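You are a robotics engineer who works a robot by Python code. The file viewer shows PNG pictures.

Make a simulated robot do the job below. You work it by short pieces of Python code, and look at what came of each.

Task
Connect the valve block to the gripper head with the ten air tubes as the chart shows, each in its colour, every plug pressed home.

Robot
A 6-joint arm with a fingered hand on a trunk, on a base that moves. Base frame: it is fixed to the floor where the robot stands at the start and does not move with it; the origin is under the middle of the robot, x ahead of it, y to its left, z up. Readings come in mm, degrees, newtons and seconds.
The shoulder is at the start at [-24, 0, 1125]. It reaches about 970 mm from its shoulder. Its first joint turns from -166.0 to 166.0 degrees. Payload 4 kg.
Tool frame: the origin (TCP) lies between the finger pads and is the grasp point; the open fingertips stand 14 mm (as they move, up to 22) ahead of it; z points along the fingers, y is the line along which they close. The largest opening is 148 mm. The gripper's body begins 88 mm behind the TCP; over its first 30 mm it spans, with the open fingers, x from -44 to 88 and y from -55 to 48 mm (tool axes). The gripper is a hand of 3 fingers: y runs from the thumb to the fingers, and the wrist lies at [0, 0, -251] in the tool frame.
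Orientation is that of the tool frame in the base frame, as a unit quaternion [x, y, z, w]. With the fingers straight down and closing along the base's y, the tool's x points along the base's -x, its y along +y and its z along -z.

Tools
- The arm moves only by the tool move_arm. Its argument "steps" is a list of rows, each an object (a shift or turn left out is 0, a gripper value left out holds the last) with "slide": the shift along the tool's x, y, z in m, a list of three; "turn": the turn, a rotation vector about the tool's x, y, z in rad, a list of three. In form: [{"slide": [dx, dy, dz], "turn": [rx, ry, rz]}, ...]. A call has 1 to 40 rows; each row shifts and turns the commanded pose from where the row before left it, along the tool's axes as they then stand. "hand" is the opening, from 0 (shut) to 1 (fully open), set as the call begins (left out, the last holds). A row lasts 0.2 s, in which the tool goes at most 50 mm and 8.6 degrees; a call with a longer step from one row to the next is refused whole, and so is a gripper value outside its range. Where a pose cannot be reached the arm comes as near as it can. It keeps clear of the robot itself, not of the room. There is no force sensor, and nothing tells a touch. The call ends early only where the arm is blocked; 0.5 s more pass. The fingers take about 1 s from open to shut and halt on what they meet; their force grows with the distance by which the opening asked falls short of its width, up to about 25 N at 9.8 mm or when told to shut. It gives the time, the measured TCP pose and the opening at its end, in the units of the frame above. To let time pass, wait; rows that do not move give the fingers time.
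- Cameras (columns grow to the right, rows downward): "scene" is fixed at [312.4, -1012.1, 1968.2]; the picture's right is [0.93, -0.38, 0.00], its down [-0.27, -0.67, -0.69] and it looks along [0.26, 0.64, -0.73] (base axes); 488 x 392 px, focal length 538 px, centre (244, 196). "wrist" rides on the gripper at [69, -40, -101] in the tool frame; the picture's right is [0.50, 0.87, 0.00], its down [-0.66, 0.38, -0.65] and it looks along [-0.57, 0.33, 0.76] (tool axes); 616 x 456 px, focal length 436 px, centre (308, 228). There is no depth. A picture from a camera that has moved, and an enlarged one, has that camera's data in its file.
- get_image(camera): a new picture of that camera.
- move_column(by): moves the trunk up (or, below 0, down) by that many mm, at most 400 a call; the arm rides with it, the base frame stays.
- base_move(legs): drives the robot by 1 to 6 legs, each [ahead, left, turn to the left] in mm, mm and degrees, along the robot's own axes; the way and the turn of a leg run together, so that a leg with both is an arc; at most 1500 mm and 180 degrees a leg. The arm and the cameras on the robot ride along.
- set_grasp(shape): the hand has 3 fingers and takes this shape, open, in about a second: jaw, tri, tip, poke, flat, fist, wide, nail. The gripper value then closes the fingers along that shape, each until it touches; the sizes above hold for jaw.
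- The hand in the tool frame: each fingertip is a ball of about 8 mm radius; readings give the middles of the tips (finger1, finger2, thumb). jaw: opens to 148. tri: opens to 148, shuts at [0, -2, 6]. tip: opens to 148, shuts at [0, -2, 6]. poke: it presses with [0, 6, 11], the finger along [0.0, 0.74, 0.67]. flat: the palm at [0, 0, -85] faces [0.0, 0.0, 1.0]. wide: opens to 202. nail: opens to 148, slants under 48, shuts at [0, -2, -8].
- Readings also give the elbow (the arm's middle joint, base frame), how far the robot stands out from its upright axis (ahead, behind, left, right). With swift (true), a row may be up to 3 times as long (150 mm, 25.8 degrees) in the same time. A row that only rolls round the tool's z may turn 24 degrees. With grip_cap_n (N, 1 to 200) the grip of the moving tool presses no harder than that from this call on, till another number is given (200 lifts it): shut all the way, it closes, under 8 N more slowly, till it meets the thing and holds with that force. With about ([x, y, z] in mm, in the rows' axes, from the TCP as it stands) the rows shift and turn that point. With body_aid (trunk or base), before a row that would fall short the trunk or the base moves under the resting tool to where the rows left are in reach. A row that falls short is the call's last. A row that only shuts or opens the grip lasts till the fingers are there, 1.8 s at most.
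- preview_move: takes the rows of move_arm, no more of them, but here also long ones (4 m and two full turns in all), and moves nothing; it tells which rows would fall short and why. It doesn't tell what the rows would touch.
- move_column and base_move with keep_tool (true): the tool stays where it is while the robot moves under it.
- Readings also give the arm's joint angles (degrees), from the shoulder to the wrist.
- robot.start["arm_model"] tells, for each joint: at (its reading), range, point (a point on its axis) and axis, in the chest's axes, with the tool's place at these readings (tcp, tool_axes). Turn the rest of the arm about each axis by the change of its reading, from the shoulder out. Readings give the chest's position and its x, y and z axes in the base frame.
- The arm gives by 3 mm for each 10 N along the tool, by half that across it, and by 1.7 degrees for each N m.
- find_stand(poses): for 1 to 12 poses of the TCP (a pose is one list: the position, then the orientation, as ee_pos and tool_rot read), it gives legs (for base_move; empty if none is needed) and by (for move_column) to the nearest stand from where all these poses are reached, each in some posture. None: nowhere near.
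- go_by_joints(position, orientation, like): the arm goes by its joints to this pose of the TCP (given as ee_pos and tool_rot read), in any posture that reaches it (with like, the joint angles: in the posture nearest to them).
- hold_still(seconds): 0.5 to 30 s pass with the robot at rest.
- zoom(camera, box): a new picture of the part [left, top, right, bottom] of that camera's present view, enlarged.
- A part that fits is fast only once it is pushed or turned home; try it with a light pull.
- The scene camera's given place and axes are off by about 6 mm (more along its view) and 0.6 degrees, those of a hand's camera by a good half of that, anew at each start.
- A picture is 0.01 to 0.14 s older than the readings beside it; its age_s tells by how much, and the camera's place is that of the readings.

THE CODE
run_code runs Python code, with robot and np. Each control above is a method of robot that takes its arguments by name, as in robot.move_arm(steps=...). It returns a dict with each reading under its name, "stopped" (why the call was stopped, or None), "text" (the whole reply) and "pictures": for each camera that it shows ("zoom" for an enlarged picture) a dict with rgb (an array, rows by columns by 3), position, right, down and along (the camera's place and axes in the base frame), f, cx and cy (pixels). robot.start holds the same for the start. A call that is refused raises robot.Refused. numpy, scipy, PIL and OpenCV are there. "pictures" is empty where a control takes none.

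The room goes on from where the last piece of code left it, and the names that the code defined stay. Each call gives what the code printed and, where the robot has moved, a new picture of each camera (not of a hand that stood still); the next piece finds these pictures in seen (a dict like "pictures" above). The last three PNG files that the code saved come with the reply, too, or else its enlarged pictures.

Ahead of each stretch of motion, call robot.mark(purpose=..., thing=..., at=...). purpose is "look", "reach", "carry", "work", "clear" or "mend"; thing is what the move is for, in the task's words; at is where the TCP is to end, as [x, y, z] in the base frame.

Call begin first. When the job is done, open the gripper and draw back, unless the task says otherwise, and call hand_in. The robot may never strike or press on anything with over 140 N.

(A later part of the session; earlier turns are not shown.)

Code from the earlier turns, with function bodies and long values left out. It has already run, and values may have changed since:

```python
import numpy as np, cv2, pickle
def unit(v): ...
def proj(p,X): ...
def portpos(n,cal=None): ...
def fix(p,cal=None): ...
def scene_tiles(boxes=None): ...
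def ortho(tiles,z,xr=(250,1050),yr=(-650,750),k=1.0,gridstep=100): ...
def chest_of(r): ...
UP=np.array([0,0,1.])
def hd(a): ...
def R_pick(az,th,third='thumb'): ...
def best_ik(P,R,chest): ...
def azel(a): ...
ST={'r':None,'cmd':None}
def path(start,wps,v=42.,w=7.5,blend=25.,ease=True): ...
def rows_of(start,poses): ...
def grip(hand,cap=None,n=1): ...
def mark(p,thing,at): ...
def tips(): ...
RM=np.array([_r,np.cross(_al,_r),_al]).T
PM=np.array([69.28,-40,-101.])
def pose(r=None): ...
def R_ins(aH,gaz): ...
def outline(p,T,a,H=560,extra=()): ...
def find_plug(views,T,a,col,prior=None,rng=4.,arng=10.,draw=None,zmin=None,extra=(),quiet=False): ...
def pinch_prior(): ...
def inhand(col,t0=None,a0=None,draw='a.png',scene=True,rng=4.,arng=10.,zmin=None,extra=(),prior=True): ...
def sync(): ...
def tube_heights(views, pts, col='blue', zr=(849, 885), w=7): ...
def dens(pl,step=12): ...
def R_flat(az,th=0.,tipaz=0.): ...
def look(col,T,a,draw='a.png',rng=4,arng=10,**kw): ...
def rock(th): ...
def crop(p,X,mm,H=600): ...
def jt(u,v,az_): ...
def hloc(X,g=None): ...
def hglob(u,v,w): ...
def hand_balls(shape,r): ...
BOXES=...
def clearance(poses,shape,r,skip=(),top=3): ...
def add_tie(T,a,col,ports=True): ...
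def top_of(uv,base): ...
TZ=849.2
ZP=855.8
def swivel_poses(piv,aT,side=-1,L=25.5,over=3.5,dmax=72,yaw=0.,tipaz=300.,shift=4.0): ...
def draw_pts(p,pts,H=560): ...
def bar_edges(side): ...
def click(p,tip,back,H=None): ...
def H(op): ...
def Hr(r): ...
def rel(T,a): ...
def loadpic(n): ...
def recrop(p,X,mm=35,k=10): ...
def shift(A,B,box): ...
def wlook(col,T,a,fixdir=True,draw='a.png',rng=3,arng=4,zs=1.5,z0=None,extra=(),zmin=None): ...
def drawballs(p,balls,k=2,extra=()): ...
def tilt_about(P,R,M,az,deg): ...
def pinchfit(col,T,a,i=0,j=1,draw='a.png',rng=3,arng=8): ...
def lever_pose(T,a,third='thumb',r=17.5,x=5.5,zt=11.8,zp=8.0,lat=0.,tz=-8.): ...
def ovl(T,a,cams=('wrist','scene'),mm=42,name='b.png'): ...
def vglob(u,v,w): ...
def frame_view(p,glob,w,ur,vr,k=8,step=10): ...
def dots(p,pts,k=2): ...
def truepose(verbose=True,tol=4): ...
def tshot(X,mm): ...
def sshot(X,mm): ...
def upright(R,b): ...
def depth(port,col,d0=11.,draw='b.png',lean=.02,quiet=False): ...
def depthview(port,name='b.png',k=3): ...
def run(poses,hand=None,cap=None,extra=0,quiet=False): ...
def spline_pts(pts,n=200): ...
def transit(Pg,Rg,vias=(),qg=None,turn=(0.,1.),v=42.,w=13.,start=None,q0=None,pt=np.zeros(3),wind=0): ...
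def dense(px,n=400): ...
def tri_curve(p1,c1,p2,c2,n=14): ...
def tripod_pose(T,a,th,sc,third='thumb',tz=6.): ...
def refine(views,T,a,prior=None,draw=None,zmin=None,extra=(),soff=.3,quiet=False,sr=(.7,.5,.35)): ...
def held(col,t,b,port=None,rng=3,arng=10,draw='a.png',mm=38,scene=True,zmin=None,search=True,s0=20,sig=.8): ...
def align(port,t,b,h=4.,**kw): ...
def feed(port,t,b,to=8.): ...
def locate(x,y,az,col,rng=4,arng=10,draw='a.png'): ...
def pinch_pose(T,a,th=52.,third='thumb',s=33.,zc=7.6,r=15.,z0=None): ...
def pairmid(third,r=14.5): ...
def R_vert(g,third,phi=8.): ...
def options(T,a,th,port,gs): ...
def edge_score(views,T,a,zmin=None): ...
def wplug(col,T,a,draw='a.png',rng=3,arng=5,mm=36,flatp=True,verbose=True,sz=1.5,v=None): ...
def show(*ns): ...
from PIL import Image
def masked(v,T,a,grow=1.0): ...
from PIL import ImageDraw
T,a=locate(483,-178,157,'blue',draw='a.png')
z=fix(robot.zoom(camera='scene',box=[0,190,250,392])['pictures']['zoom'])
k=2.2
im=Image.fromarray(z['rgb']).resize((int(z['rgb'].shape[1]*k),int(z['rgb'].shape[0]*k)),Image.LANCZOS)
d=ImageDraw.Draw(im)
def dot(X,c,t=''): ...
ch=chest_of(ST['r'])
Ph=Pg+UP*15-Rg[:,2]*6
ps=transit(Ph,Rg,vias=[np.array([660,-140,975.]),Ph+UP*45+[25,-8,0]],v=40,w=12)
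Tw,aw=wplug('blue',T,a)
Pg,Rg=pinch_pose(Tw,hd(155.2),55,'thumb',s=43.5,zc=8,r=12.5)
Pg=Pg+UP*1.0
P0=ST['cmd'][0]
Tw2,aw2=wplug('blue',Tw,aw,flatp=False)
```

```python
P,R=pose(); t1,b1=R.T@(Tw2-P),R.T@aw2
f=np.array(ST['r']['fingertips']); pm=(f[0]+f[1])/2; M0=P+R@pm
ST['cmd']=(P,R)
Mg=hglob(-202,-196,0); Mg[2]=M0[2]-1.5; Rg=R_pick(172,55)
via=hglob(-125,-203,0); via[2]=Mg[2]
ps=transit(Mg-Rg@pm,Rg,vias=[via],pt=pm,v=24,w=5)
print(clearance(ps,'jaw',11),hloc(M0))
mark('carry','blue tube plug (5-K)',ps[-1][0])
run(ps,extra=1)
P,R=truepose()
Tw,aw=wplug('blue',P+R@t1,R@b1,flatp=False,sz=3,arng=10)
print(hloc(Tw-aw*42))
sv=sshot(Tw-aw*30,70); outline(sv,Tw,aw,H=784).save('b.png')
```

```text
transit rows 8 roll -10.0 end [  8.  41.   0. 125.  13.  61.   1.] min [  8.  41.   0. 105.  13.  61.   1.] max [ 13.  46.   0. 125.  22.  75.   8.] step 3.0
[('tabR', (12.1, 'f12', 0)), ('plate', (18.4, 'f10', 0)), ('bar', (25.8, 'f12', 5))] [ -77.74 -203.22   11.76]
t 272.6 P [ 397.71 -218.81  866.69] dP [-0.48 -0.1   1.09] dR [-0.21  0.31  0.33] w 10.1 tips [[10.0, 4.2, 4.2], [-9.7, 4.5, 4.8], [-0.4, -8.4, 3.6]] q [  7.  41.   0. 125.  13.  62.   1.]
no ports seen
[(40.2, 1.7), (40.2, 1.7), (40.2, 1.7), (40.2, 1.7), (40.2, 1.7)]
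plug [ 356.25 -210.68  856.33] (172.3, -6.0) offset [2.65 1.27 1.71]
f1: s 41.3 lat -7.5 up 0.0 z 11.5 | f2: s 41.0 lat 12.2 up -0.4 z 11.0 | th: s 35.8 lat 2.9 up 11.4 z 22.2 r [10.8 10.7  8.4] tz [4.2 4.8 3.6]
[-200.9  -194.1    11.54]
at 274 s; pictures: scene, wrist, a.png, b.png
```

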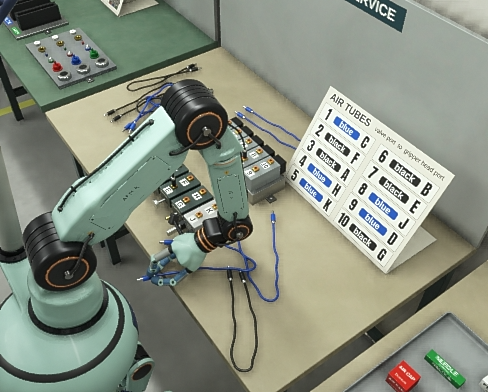

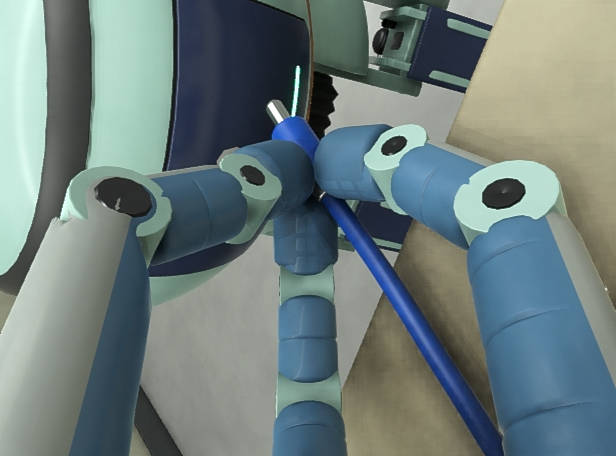

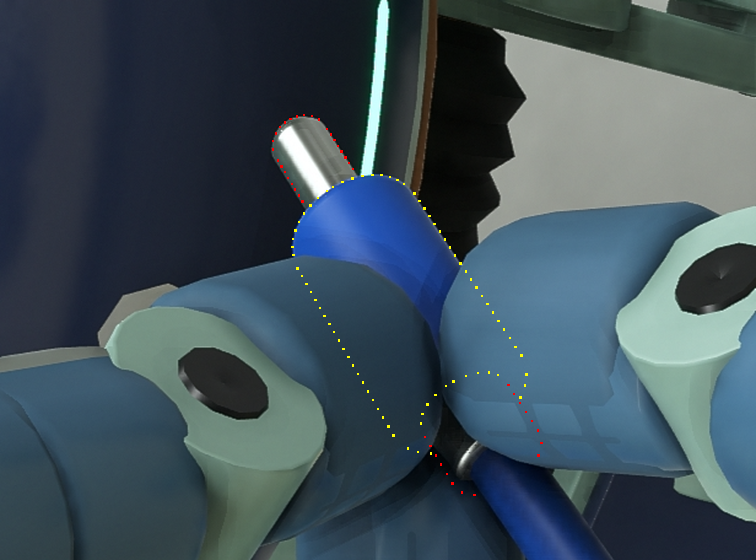

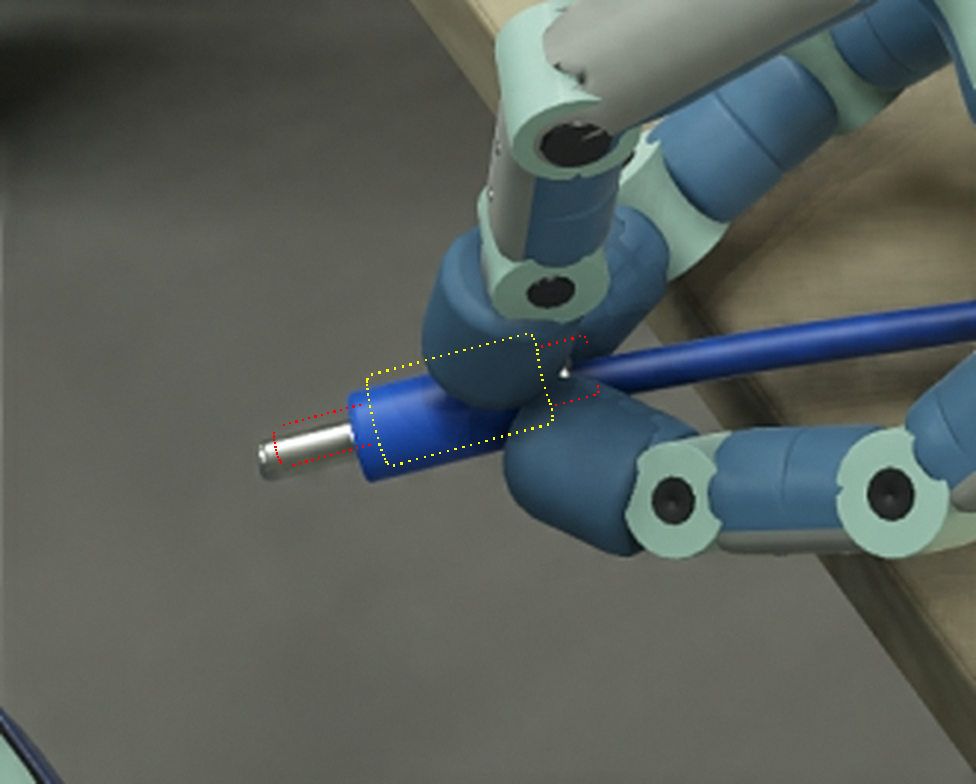

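```python
BOXES.append(('H','table',(-177.5,420),(-600,640),(-30,0)))
for adv in (8,15,22,30):
  for az in (172,184):
    for th in (34,40,46):
        F=hglob(-201-adv,-196,0); L=24+adv; sl=4+.22*L   # guessed droop
        a_=hd(az)*np.cos(np.radians(sl))-UP*np.sin(np.radians(sl)); F[2]=TZ+3-L*np.tan(np.radians(sl*.75))
        T_=F+a_*42; P_,R_=tripod_pose(T_,a_,th,31)
        print(adv,az,th,'droop',round(sl),'z',round(F[2]-TZ,1),clearance([(P_,R_)],'jaw',19.5,top=1))
```

```text
8 172 34 droop 11 z -1.7 [('table', (-3.1, 'f11', 0))]
8 172 40 droop 11 z -1.7 [('table', (-6.4, 'f11', 0))]
8 172 46 droop 11 z -1.7 [('table', (-9.8, 'f11', 0))]
8 184 34 droop 11 z -1.7 [('table', (-0.7, 'f11', 0))]
8 184 40 droop 11 z -1.7 [('table', (-3.8, 'f11', 0))]
8 184 46 droop 11 z -1.7 [('table', (-6.9, 'f11', 0))]
15 172 34 droop 13 z -3.5 [('table', (-1.0, 'f11', 0))]
15 172 40 droop 13 z -3.5 [('table', (-5.0, 'f11', 0))]
15 172 46 droop 13 z -3.5 [('table', (-9.0, 'f11', 0))]
15 184 34 droop 13 z -3.5 [('table', (1.4, 'f11', 0))]
15 184 40 droop 13 z -3.5 [('table', (-2.5, 'f11', 0))]
15 184 46 droop 13 z -3.5 [('table', (-6.0, 'f11', 0))]
22 172 34 droop 14 z -5.6 [('table', (0.4, 'f11', 0))]
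22 172 40 droop 14 z -5.6 [('table', (-3.8, 'f11', 0))]
22 172 46 droop 14 z -5.6 [('table', (-8.4, 'f11', 0))]
22 184 34 droop 14 z -5.6 [('table', (3.3, 'f11', 0))]
22 184 40 droop 14 z -5.6 [('table', (-1.3, 'f11', 0))]
22 184 46 droop 14 z -5.6 [('table', (-5.5, 'f11', 0))]
30 172 34 droop 16 z -8.4 [('table', (2.1, 'f11', 0))]
30 172 40 droop 16 z -8.4 [('table', (-3.2, 'f12', 0))]
30 172 46 droop 16 z -8.4 [('table', (-8.6, 'f12', 0))]
30 184 34 droop 16 z -8.4 [('table', (5.3, 'f12', 0))]
30 184 40 droop 16 z -8.4 [('table', (-0.1, 'f12', 0))]
30 184 46 droop 16 z -8.4 [('table', (-4.8, 'f12', 0))]
at 274 s; pictures: none, as the robot has not moved
```

```python
P,R=pose(); ST['cmd']=(P,R)
f=np.array(ST['r']['fingertips']); pm=(f[0]+f[1])/2; M0=P+R@pm
Mg=hglob(-219,-196,3.5); Rg=R_pick(179,50)
ps=transit(Mg-Rg@pm,Rg,pt=pm,v=9,w=4); print(clearance(ps,'jaw',11))
a_=hd(177)*np.cos(np.radians(11))-UP*np.sin(np.radians(11)); F=hglob(-220,-196,-2.5); T_=F+a_*42
P2,R2=tripod_pose(T_,unit(hd(182)+UP*a_[2]),34,31); P2=T_-a_*31-R2@[0,0,6]+UP*2
mark('carry','blue tube plug (5-K)',ps[-1][0])
run(ps)
mark('reach','blue tube plug (5-K): take it in three fingers',P2)
ps=[ST['cmd']]+path(ST['cmd'],[(P2,R2)],v=6,w=5); print(clearance(ps,'jaw',19.5))
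run(ps,hand=Hr(19.5),cap=200,extra=0)
P,R=truepose()
vs=[tshot(T_-a_*22,40),sshot(T_-a_*22,55)]
T3,a3=find_plug(vs,T_,a_,'blue',rng=6,arng=12,quiet=True)
T3,a3=refine(vs,T3,a3,draw='a.png',soff=1.5); rel(T3,a3)
```

```text
transit rows 4 roll -4.0 end [  4.  38.   0. 130.  10.  54.   0.] min [  4.  38.   0. 125.  10.  54.   0.] max [  7.  41.   0. 130.  13.  62.   1.] step 2.0
[('table', (3.2, 'f11', 3)), ('bar', (31.6, 'f12', 0)), ('carrier', (46.0, 'palm', 2))]
t 274.8 P [ 382.53 -222.74  857.72] dP [ 1.38 -0.18 -1.2 ] dR [ 0.2  -0.09 -0.21] w 10.1 tips [[10.0, 4.2, 4.2], [-9.7, 4.5, 4.8], [-0.4, -8.4, 3.6]] q [  4.  38.   0. 130.  10.  54.   0.]
[('table', (-0.7, 'f11', 0)), ('bar', (32.7, 'f12', 0)), ('carrier', (46.2, 'palm', 0))]
t 277.1 P [ 375.18 -223.12  852.26] dP [ 3.07 -1.16  0.68] dR [-0.16 -0.1  -0.35] w 23.7 tips [[16.5, 10.4, 6.2], [-17.3, 9.4, 5.9], [0.0, -19.8, 5.2]] q [  1.  29.   0. 142.  10.  35.   1.]
no ports seen
refined [ 348.35 -214.92  830.36] (171.8, -18.7) n 256 inl 201 med 0.055 off [-1.43  0.45] sd [0.08 0.14 0.26]
f1: s 31.9 lat -12.8 up 0.7 z -7.9 | f2: s 37.1 lat 20.6 up -0.1 z -7.0 | th: s 17.4 lat 7.6 up 24.3 z 9.8 r [19.5 19.7 19.8] tz [6.2 5.9 5.2]
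at 277 s; pictures: scene, wrist, a.png
```

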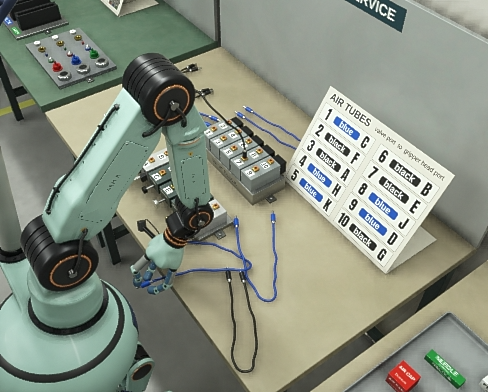

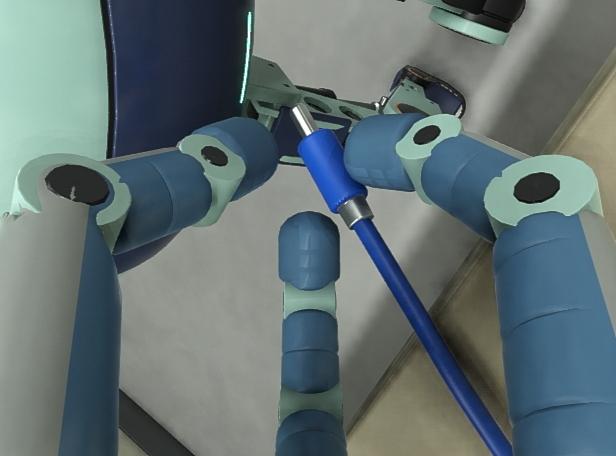

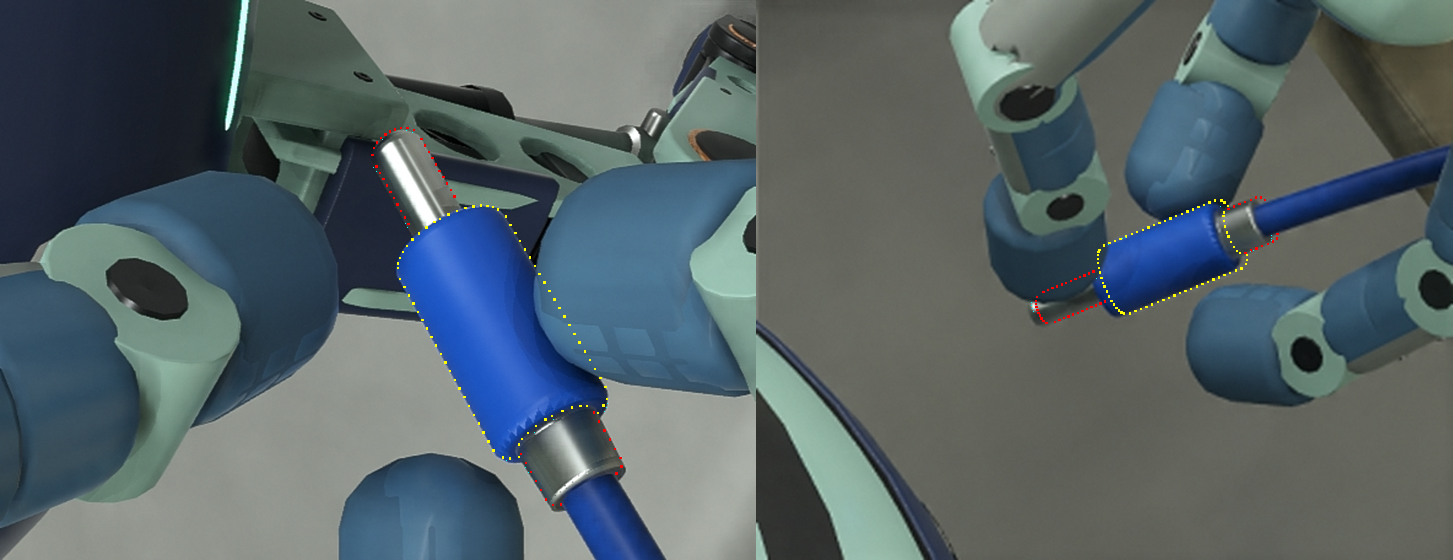

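```python
print(hloc(tips()), clearance([pose()],'jaw',19.5))
n3=unit(UP-a3*a3[2])
for az in (174,182):
  for th in (22,26,30,34):
    R_=R_pick(az,th); P_=T3-a3*29.5-R_@[0,0,6]+n3*1.5
    X=P_+np.array(ST['r']['fingertips'])@R_.T; d=X-T3
    print(az,th,clearance([(P_,R_)],'jaw',19.5,top=1),'s',(-d@a3).round(1),'up',(d@n3).round(1),'lat',(d@hd(azel(a3)[0]+90)).round(1))
```

```text
[[-215.86 -180.41   -7.94]
 [-223.54 -213.33   -7.03]
 [-243.25 -191.4     9.79]] [('table', (4.7, 'f11', 0)), ('bar', (43.1, 'f12', 0)), ('carrier', (67.0, 'palm', 0))]
174 22 [('table', (2.1, 'f11', 0))] s [36.7 37.3 15. ] up [-5.2 -4.8 15. ] lat [-16.9  16.9   0.7]
174 26 [('table', (-0.0, 'f11', 0))] s [36.1 36.9 16. ] up [-5.8 -5.3 16. ] lat [-16.9  16.9   0.7]
174 30 [('table', (-2.1, 'f11', 0))] s [35.6 36.4 17.1] up [-6.2 -5.7 16.9] lat [-16.8  17.    0.6]
174 34 [('table', (-4.1, 'f11', 0))] s [35.  35.9 18.2] up [-6.7 -6.1 17.7] lat [-16.8  17.    0.6]
182 22 [('table', (4.5, 'f11', 0))] s [34.3 39.5 15.3] up [-4.5 -5.5 14.9] lat [-17.9  15.5   3.2]
182 26 [('table', (2.5, 'f11', 0))] s [33.9 39.  16.3] up [-5.  -6.  15.9] lat [-17.9  15.5   3.1]
182 30 [('table', (0.1, 'f11', 0))] s [33.3 38.5 17.3] up [-5.5 -6.4 16.8] lat [-17.8  15.6   3. ]
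182 34 [('table', (-2.6, 'f11', 0))] s [32.8 38.  18.4] up [-5.9 -6.9 17.7] lat [-17.8  15.6   2.8]
at 277 s; pictures: none, as the robot has not moved
```

```python
ST['cmd']=pose()
R_=R_pick(177,27.5); P_=T3-a3*29.8-R_@[0,0,6]+n3*1.0+hd(82)*0.7
ps=path(ST['cmd'],[(P_,R_)],v=6,w=5); print(clearance(ps,'jaw',19.5,top=1),P_-ST['cmd'][0])
mark('reach','blue tube plug (5-K): take it in three fingers',P_)
run(ps); rel(T3,a3)
grip(0,cap=14,n=2)
P,R=pose(); b=unit(np.array([0,-.35,1.])); t=np.array(ST['r']['fingertips']).mean(0)+b*30
t,b=held('blue',t,b,rng=5,arng=25)
```

```text
[('table', (-0.7, 'f11', 2))] [ 3.65  4.78 -6.06]
t 278.1 P [ 377.9  -219.38  846.29] dP [-0.94 -1.04  0.09] dR [ 0.2  -0.06  0.21] w 22.9 tips [[15.4, 8.7, 6.8], [-17.3, 9.4, 5.9], [0.0, -19.8, 5.2]] q [  1.  27.   0. 146.  16.  27.  -1.]
f1: s 33.2 lat -15.6 up -5.0 z -12.9 | f2: s 37.2 lat 16.9 up -5.9 z -12.5 | th: s 16.0 lat 2.1 up 16.1 z 1.6 r [17.7 19.7 19.8] tz [6.8 5.9 5.2]
t 279.2 P [ 376.87 -217.25  844.4 ] dP [-1.96  1.09 -1.8 ] dR [0.22 0.06 0.21] w 10.6 tips [[12.1, 6.3, 6.4], [-10.7, 5.0, 4.6], [-0.1, -8.5, 4.0]] q [  1.  27.   0. 146.  16.  27.  -1.]
no ports seen
refined [ 351.21 -210.82  824.28] (171.6, -28.6) n 194 inl 124 med 0.109 off [0.51 2.33] sd [0.06 0.15 0.29]
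held: tip [  5.1  -13.68  29.86] dir [ 0.08 -0.55  0.83] phi 34.0 finger s [29.91 32.6  24.74] dist [10.2  13.2  10.52]
at 282 s; pictures: scene, wrist, a.png
```

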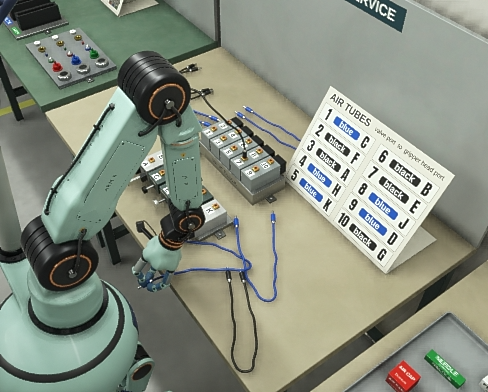

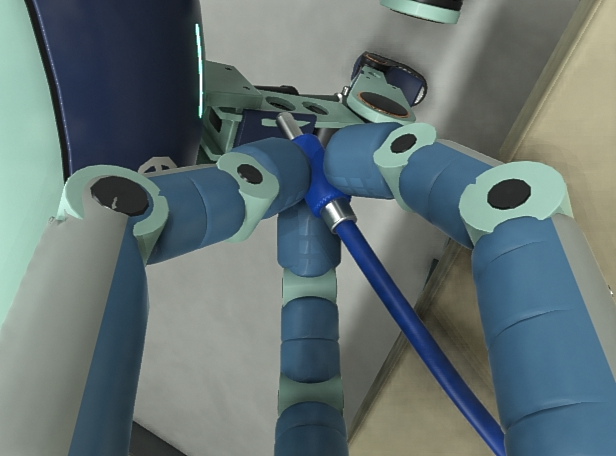

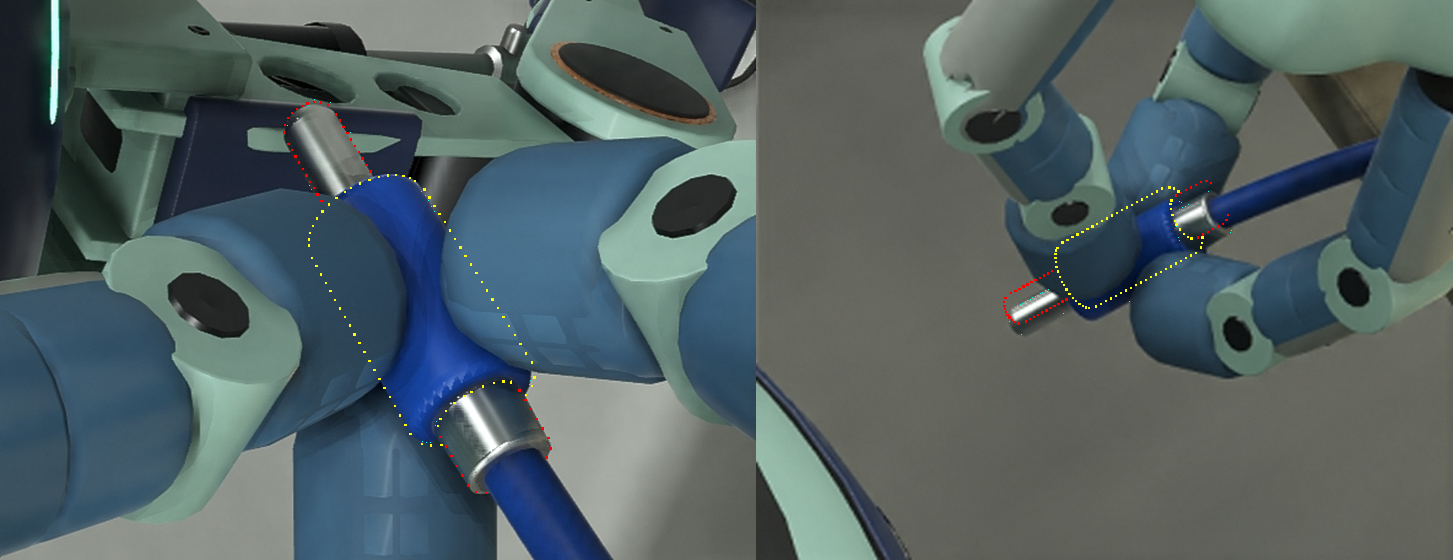

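```python
def balls(v,X,r=8,H=800,T=None,a=None):
    im=outline(v,T,a,H=H) if T is not None else Image.fromarray(v['rgb']).resize((int(v['rgb'].shape[1]*H/v['rgb'].shape[0]),H),Image.LANCZOS)
    k=H/v['rgb'].shape[0]; d=ImageDraw.Draw(im)
    for x in X:
        u,w_=proj(v,x)*k; rr=r*v['f']/((x-v['position'])@v['along'])*k
        d.ellipse([u-rr,w_-rr,u+rr,w_+rr],outline=(0,255,0)); d.ellipse([u-2,w_-2,u+2,w_+2],fill=(0,255,0))
    return im
P,R=truepose(); X=tips(); C=X.mean(0)
vw=tshot(C,32); vs_=sshot(C,40)
balls(vw,X,T=P+R@t,a=R@b).save('a.png'); balls(vs_,X,T=P+R@t,a=R@b).save('b.png')
print(robot.hold_still.__doc__ if False else '', P, ST['r']['ee_pos'], PM, RM)
```

```text
no ports seen
 [ 376.87 -217.25  844.4 ] [379.0, -217.1, 845.6] [  69.28  -40.   -101.  ] [[ 0.5  -0.66 -0.57]
 [ 0.87  0.38  0.33]
 [ 0.   -0.65  0.76]]
at 288 s; pictures: a.png, b.png
```

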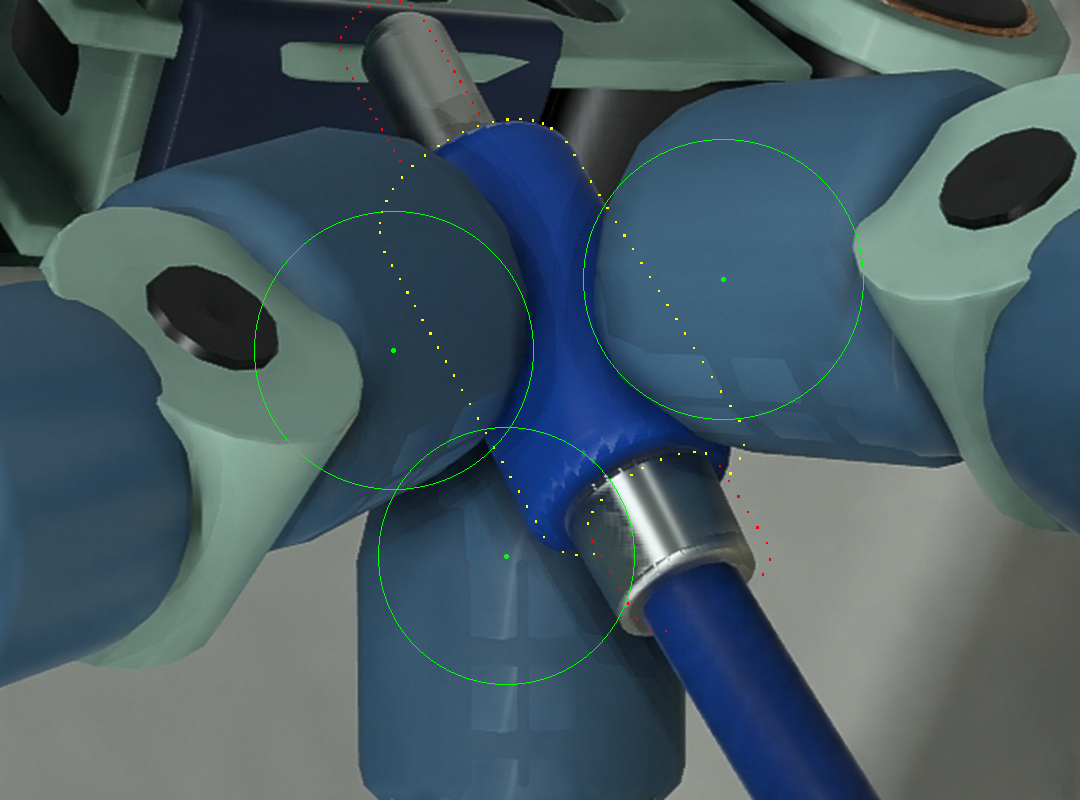

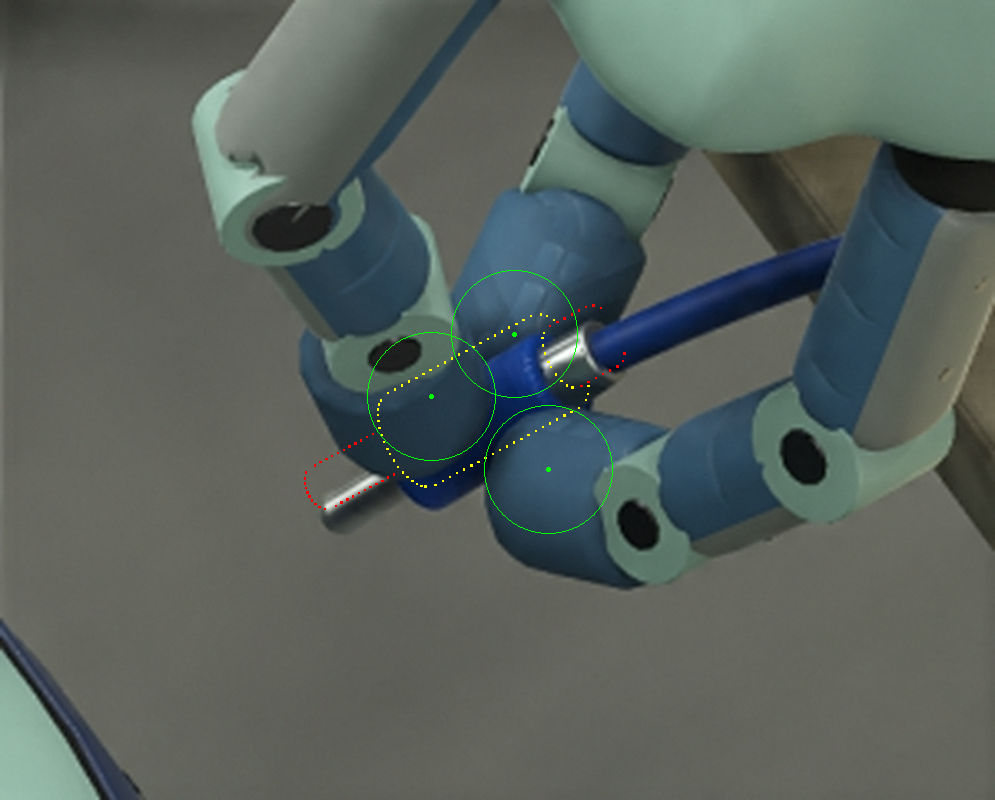

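```python
r=robot.hold_still(seconds=0.5); ST['r']=r; f=np.array(r['fingertips']); print(r['time'],f,r['grip_width'],[round(np.linalg.norm(f[i]-f[j]),1) for i,j in((0,1),(0,2),(1,2))])
t,b=held('blue',t,b,rng=4,arng=15)
```

```text
291.9 [[ 11.5   6.8   5.1]
 [-11.4   6.    4.8]
 [ -0.6  -9.9   3.4]] 10.8 [np.float64(22.9), np.float64(20.7), np.float64(19.3)]
no ports seen
refined [ 352.52 -211.75  821.06] (171.5, -34.9) n 178 inl 127 med 0.065 off [0.37 1.86] sd [0.07 0.17 0.32]
held: tip [  4.22 -10.97  32.08] dir [ 0.08 -0.46  0.88] phi 27.8 finger s [31.46 33.17 26.25] dist [10.37 13.26 12.56]
at 294 s; pictures: scene, wrist, a.png
```

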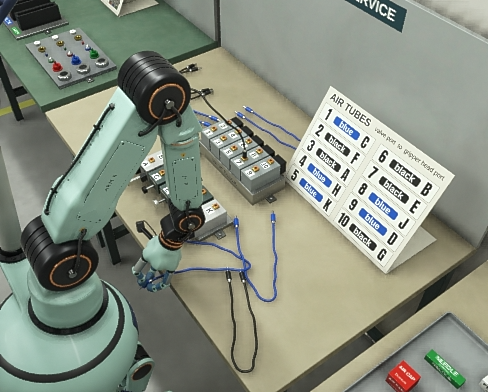

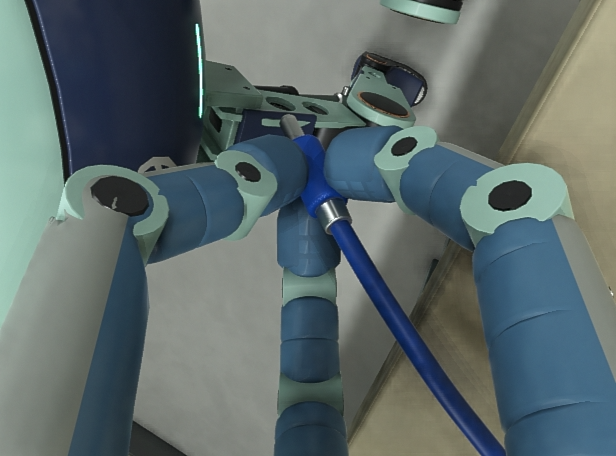

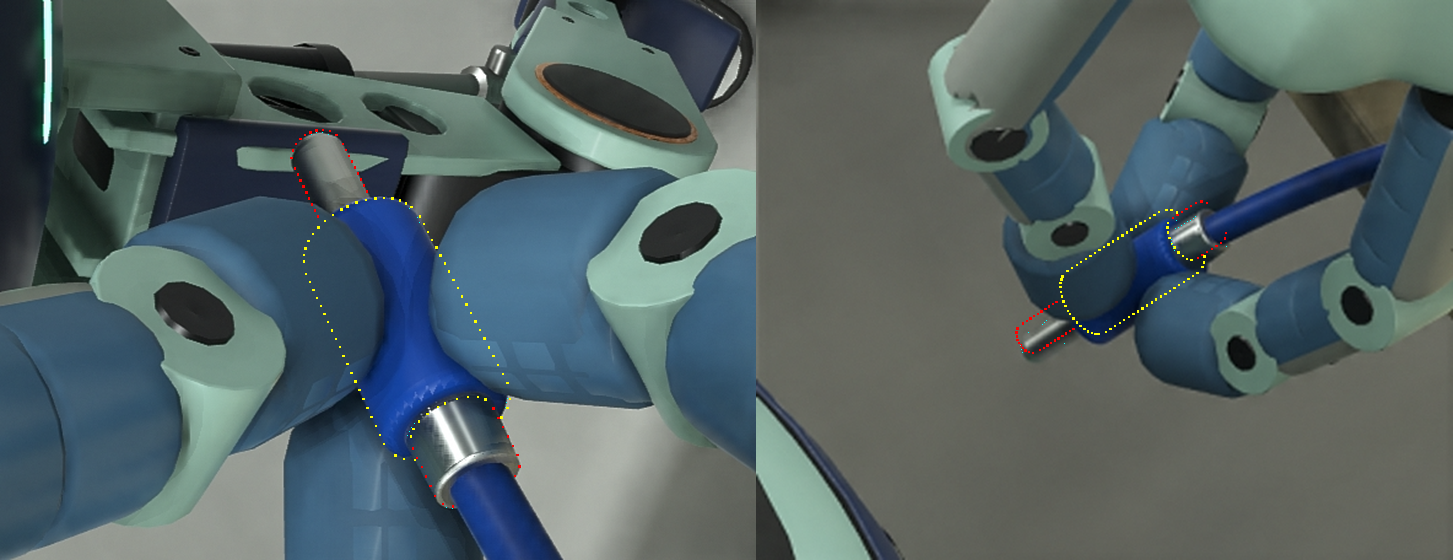

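```python
tiles=scene_tiles([[130,190,252,288],[190,180,312,278],[190,260,312,358]])
ortho(tiles,ZP,(350,820),(-480,-30),2.2,50).save('a.png')
Image.fromarray(tiles[1]['rgb']).resize((1220,980),Image.LANCZOS).save('b.png')
```

```text
at 299 s; pictures: a.png, b.png
```

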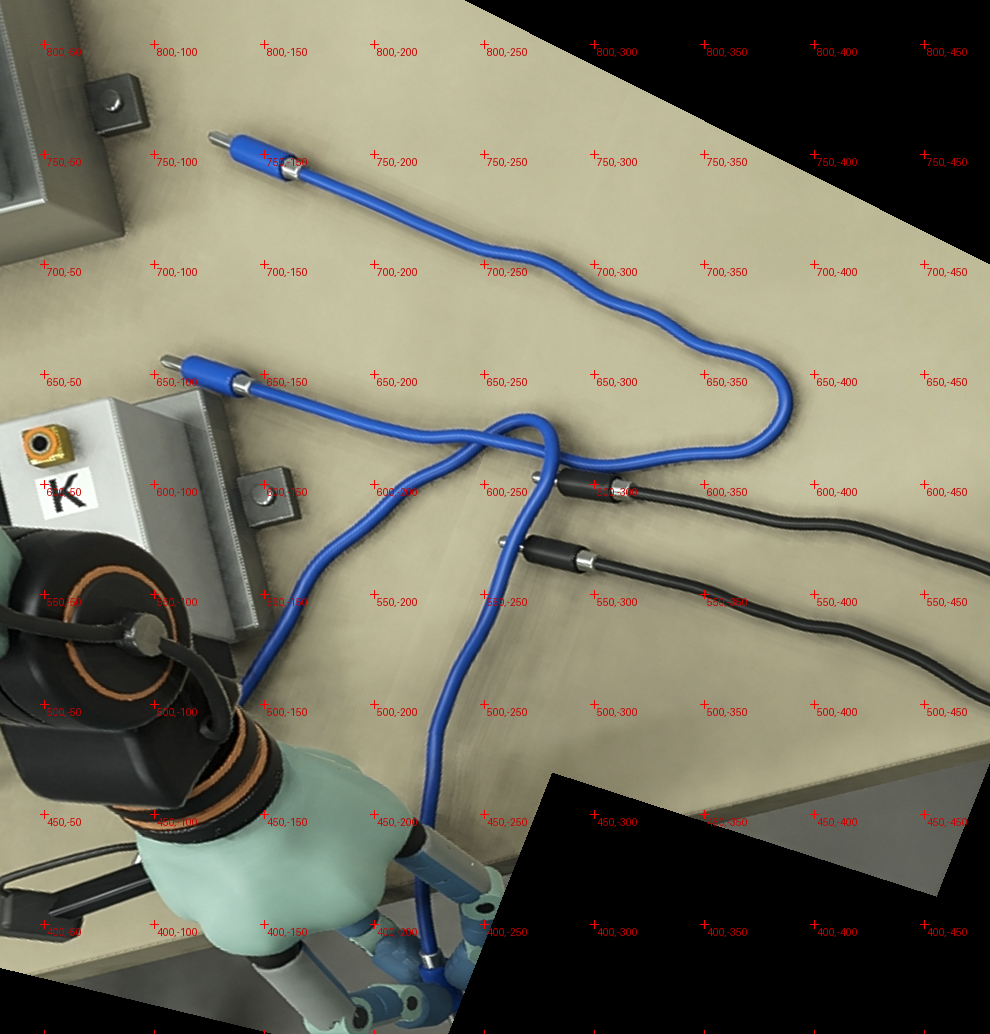

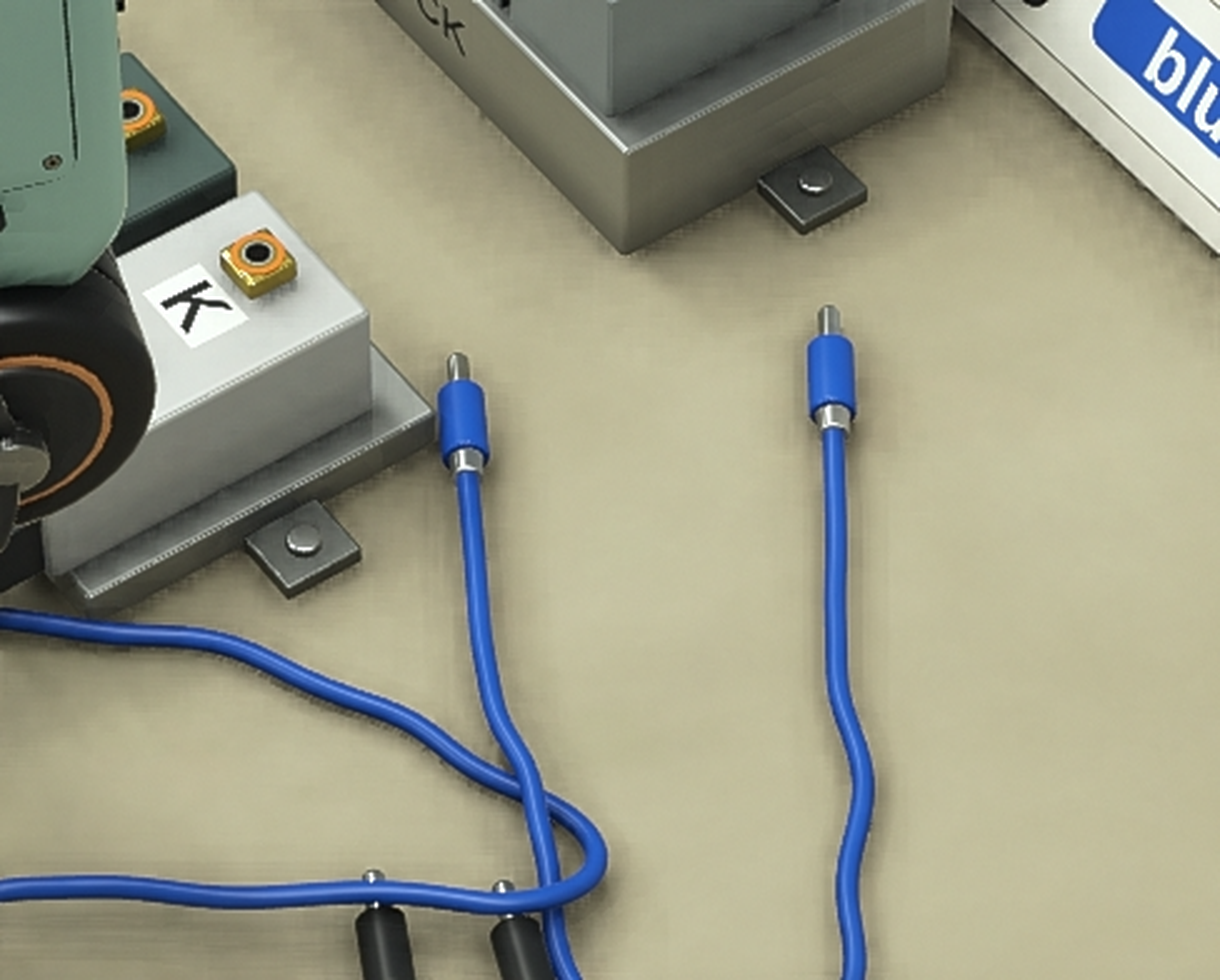

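```python
t,b=held('blue',t,b,rng=3,arng=10,draw=None)
ST['cmd']=pose(); P,R=pose(); tip0=P+R@t
q=portpos('K'); Rg=R_ins(b,305); Pg=q+UP*13-Rg@t
ps=transit(Pg,Rg,vias=[tip0+[12,0,55],np.array([480,-200,935.]),q+[-25,-35,26]],pt=t,v=36,w=8,turn=(0.05,1.))
print(clearance(ps[1:],'jaw',12))
print([hloc(p+r@t).round().tolist() for p,r in ps])
mark('carry','blue tube plug to port K',Pg)
run(ps,extra=1)
t,b=held('blue',t,b,port='K',rng=4,arng=20)
```

```text
no ports seen
refined [ 352.7  -211.8   821.13] (172.0, -36.6) n 168 inl 112 med 0.074 off [0.28 2.27] sd [0.07 0.16 0.32]
held: tip [  4.18 -10.84  31.93] dir [ 0.07 -0.43  0.9 ] phi 26.0 finger s [31.22 32.77 26.39] dist [10.47 13.72 11.87]
transit rows 13 roll 48.0 end [-29.  18.   0. 121. -43.  46. 121.] min [-29.   6.   0. 121. -43.  27.  -1.] max [  1.  28.   0. 147.  16.  46. 121.] step 13.0
[('table', (19.7, 'f10', 0)), ('mod', (33.7, 'th0', 11)), ('bar', (45.1, 'f12', 0))]
[[-242.0, -179.0, -22.0], [-238.0, -180.0, -4.0], [-224.0, -183.0, 22.0], [-199.0, -186.0, 43.0], [-171.0, -190.0, 58.0], [-141.0, -192.0, 71.0], [-110.0, -190.0, 81.0], [-79.0, -183.0, 87.0], [-48.0, -172.0, 89.0], [-18.0, -159.0, 89.0], [8.0, -144.0, 85.0], [21.0, -132.0, 80.0], [26.0, -128.0, 78.0]]
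t 308.4 P [598.26 -96.08 962.76] dP [-0.18  0.72  1.65] dR [ 0.23 -0.33  0.19] w 10.6 tips [[11.5, 6.8, 5.1], [-11.4, 6.0, 4.8], [0.1, -10.7, 5.8]] q [-29.  18.   0. 121. -43.  46. 121.]
no ports seen
refined [602.69 -99.92 926.89] (-36.6, -88.8) n 157 inl 114 med 0.078 off [-0.57  0.18] sd [0.03 0.2  0.16]
held: tip [  2.85 -10.27  34.75] dir [ 0.07 -0.41  0.91] phi 24.9 finger s [33.4  34.89 26.28] dist [11.38 12.16 12.47]
tip - port [ 0.15 -1.4  12.46] lean [ 0.94 -0.7 ]
at 309 s; pictures: scene, wrist, a.png
```

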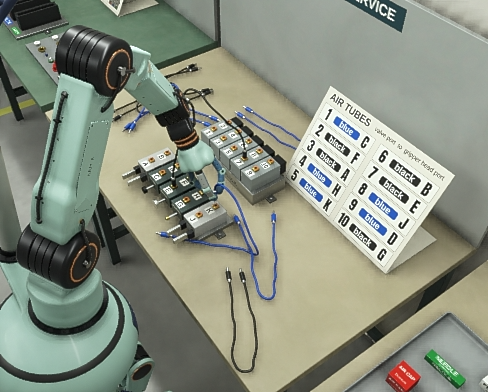

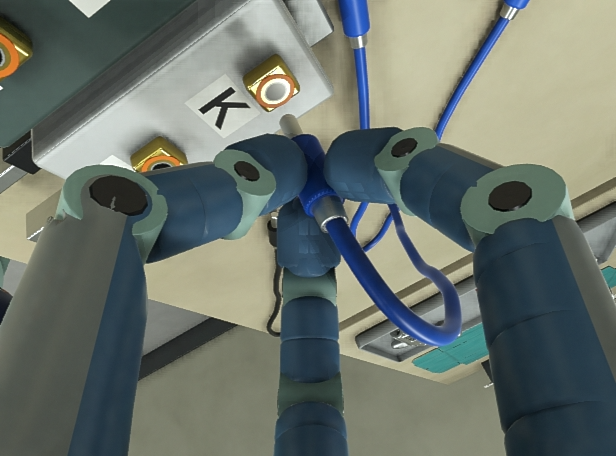

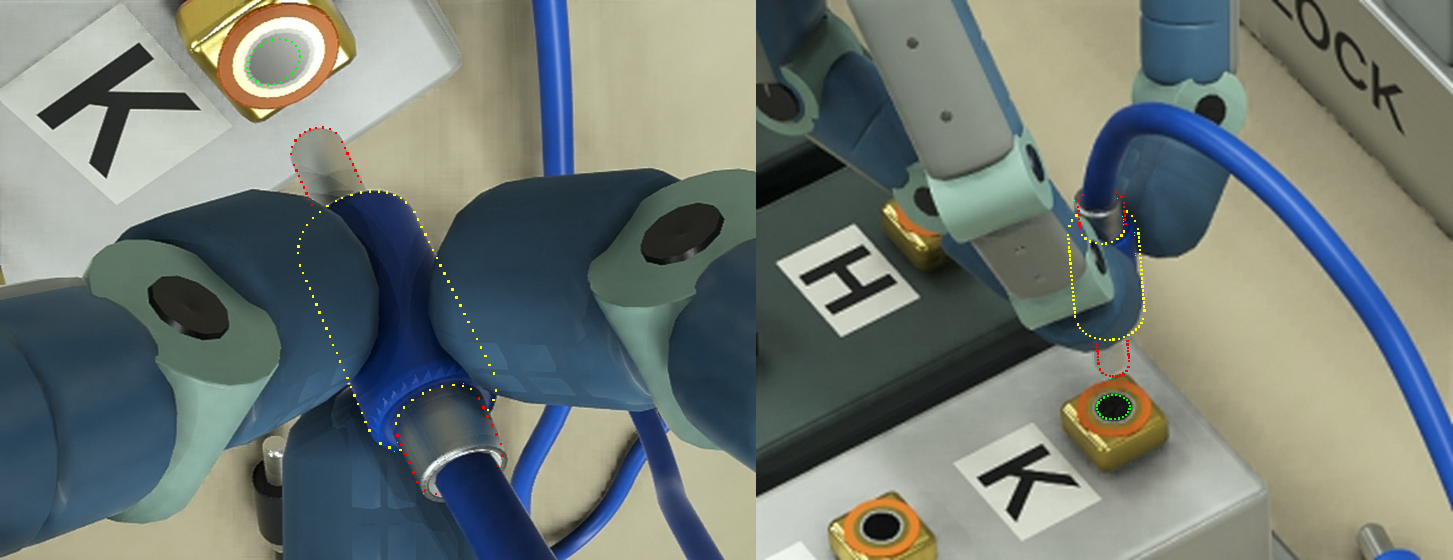

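```python
mark('carry','blue tube plug into port K',pose()[0]-UP*21)
align('K',t,b,hand=0,cap=200)
t,b=held('blue',t,b,port='K',rng=3,arng=12)
```

```text
transit rows 3 roll -0.0 end [-28.  19.   0. 121. -42.  45. 120.] min [-29.  18.   0. 121. -43.  45. 120.] max [-28.  19.   0. 121. -42.  46. 121.] step 1.0
t 309.7 P [598.87 -95.8  955.22] dP [ 0.17 -0.68  0.8 ] dR [-0.63  0.05 -0.09] w 11.2 tips [[10.8, 7.7, 4.1], [-11.0, 4.1, 5.2], [-0.6, -8.9, 3.3]] q [-28.  20.   0. 120. -42.  46. 120.]
no ports seen
refined [603.53 -99.95 920.32] (-58.7, -87.4) n 150 inl 111 med 0.062 off [-0.09  0.19] sd [0.03 0.2  0.16]
held: tip [ 3.15 -9.09 34.22] dir [ 0.07 -0.38  0.92] phi 22.8 finger s [33.67 32.72 28.83] dist [10.67 12.07 11.78]
tip - port [ 0.99 -1.43  5.89] lean [ 1.35 -2.21]
at 311 s; pictures: scene, wrist, a.png
```

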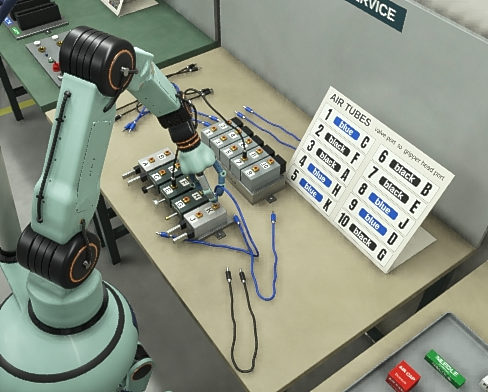

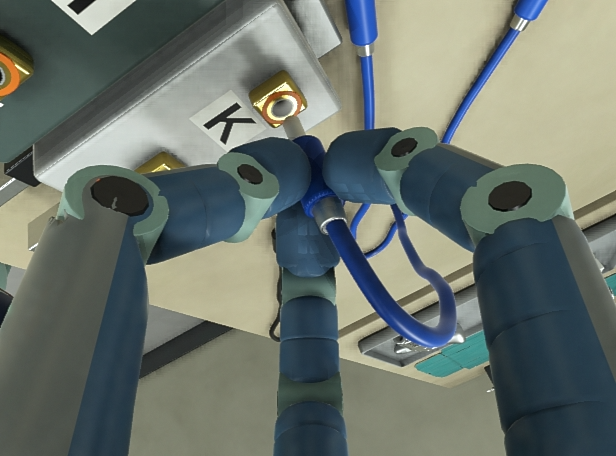

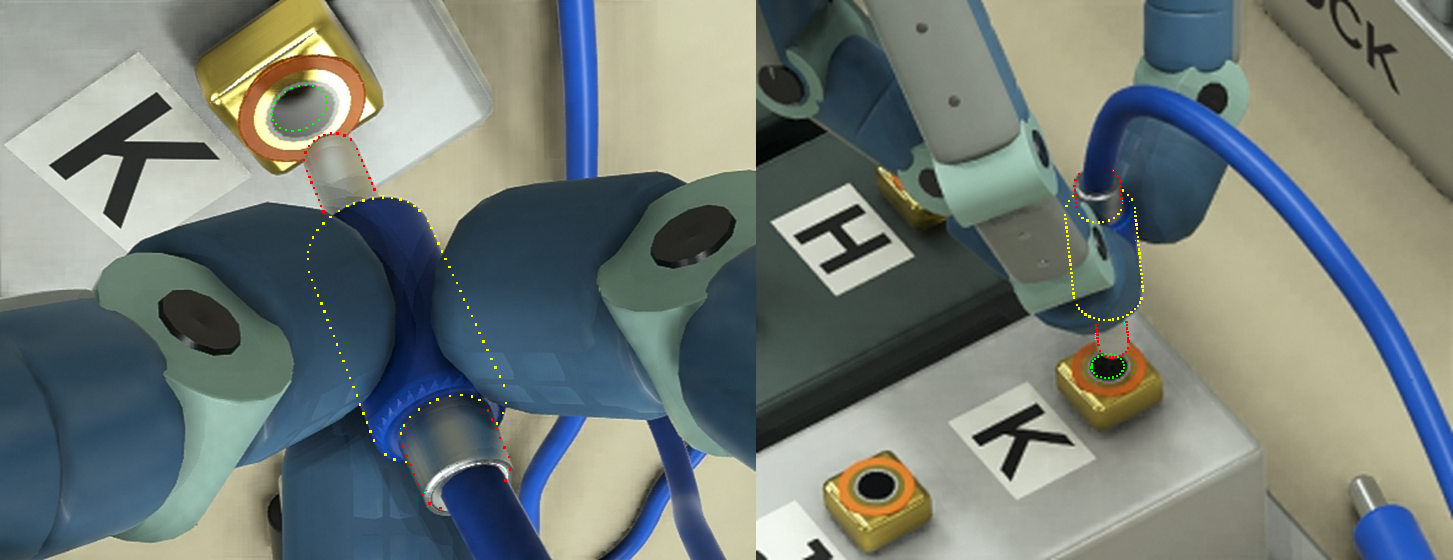

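```python
mark('work','blue tube plug into port K',pose()[0]-UP*20)
feed('K',t,b)
t2,b2=held('blue',t,b,port='K',rng=3,arng=8,zmin=portpos('K')[2]+1)
```

```text
t 312.2 P [599.53 -96.05 942.14] dP [ 0.82 -0.34  0.49] dR [ 0.29  0.26 -0.07] w 11.3 tips [[10.8, 7.7, 4.1], [-10.0, 6.1, 4.7], [-0.6, -8.9, 3.3]] q [-27.  20.   0. 121. -40.  42. 118.]
no ports seen
refined [603.64 -99.49 906.97] (-62.5, -89.2) n 92 inl 72 med 0.048 off [-0.43  0.18] sd [0.05 0.2  0.17]
held: tip [ 2.92 -8.23 34.49] dir [ 0.06 -0.36  0.93] phi 21.5 finger s [33.55 33.69 28.99] dist [10.68 11.16 12.06]
tip - port [ 1.11 -0.98 -7.46] lean [ 0.39 -0.75]
at 312 s; pictures: scene, wrist, a.png
```

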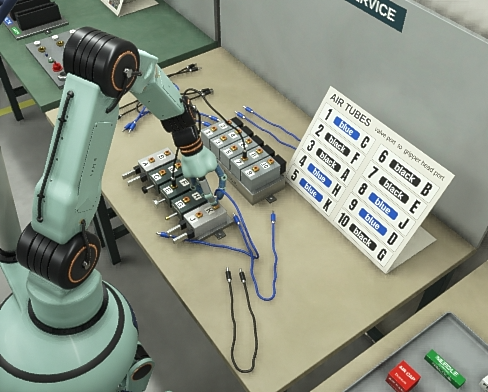

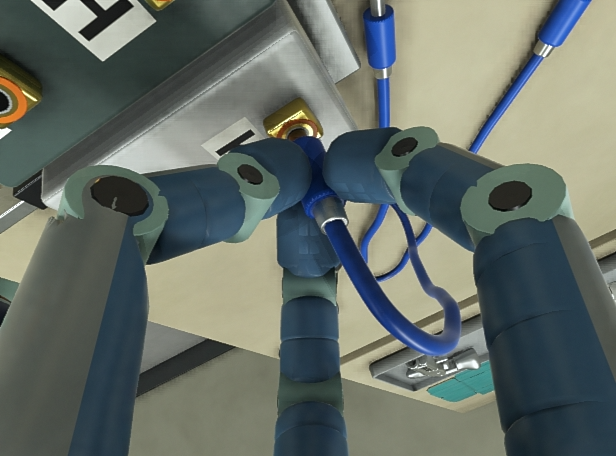

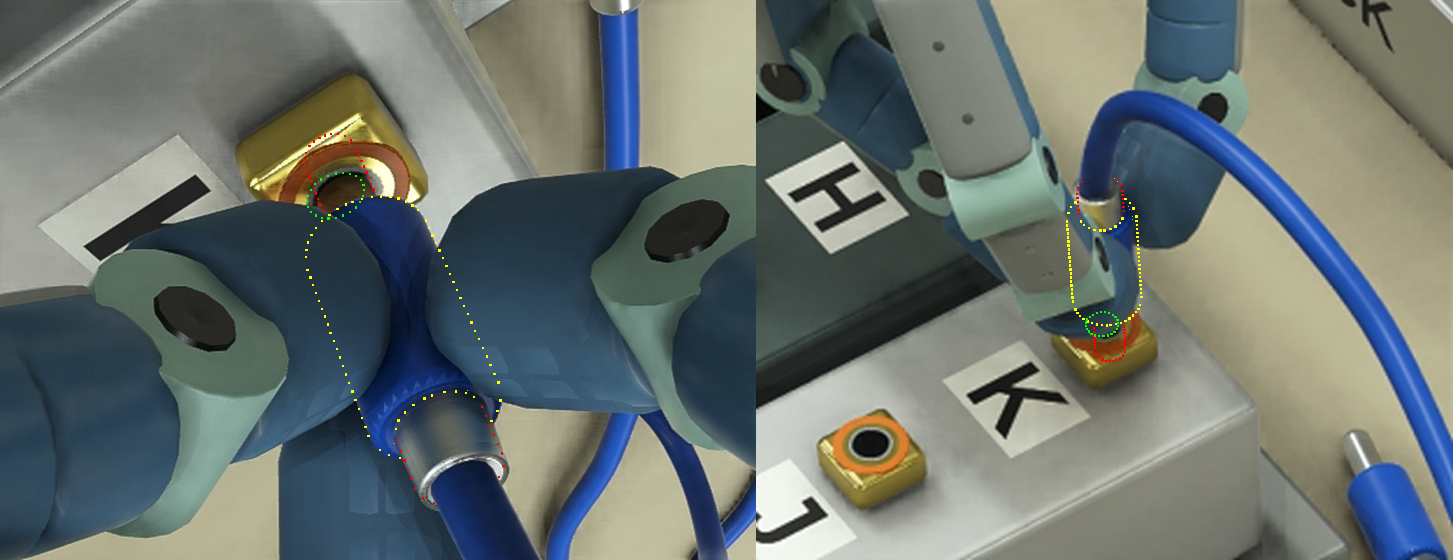

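```python
def press(port,dz=18.,n=5):
    Pc,Rc=ST['cmd']; ST['in8']=(Pc.copy(),Rc)
    run([(Pc-UP*dz*(i+1)/n,Rc) for i in range(n)],extra=1); depthview(port)
mark('work','blue tube plug home in port K',pose()[0]-UP*7)
press('K')
t3,b3=held('blue',t2,b2,port='K',rng=4,arng=8,zmin=portpos('K')[2]+1)
```

```text
t 313.9 P [599.49 -90.72 925.66] dP [0.78 4.99 2.  ] dR [ 0.55 -0.04  0.13] w 11.0 tips [[7.8, 2.5, 2.8], [-9.5, -2.9, 1.8], [-0.8, -2.4, 0.3]] q [-27.  22.   0. 121. -42.  40. 120.]
no ports seen
refined [595.15 -89.32 888.85] (156.4, -84.6) n 21 inl 16 med 0.03 off [-0.02  0.  ] sd [0.69 1.86 0.36]
held: tip [  0.01 -17.58  32.66] dir [ 0.02 -0.45  0.89] phi 27.1 finger s [35.54 34.36 35.73] dist [9.61 8.79 1.19]
tip - port [ -7.38   9.19 -25.58] lean [-4.92  2.15]
at 314 s; pictures: scene, wrist, b.png, a.png
```

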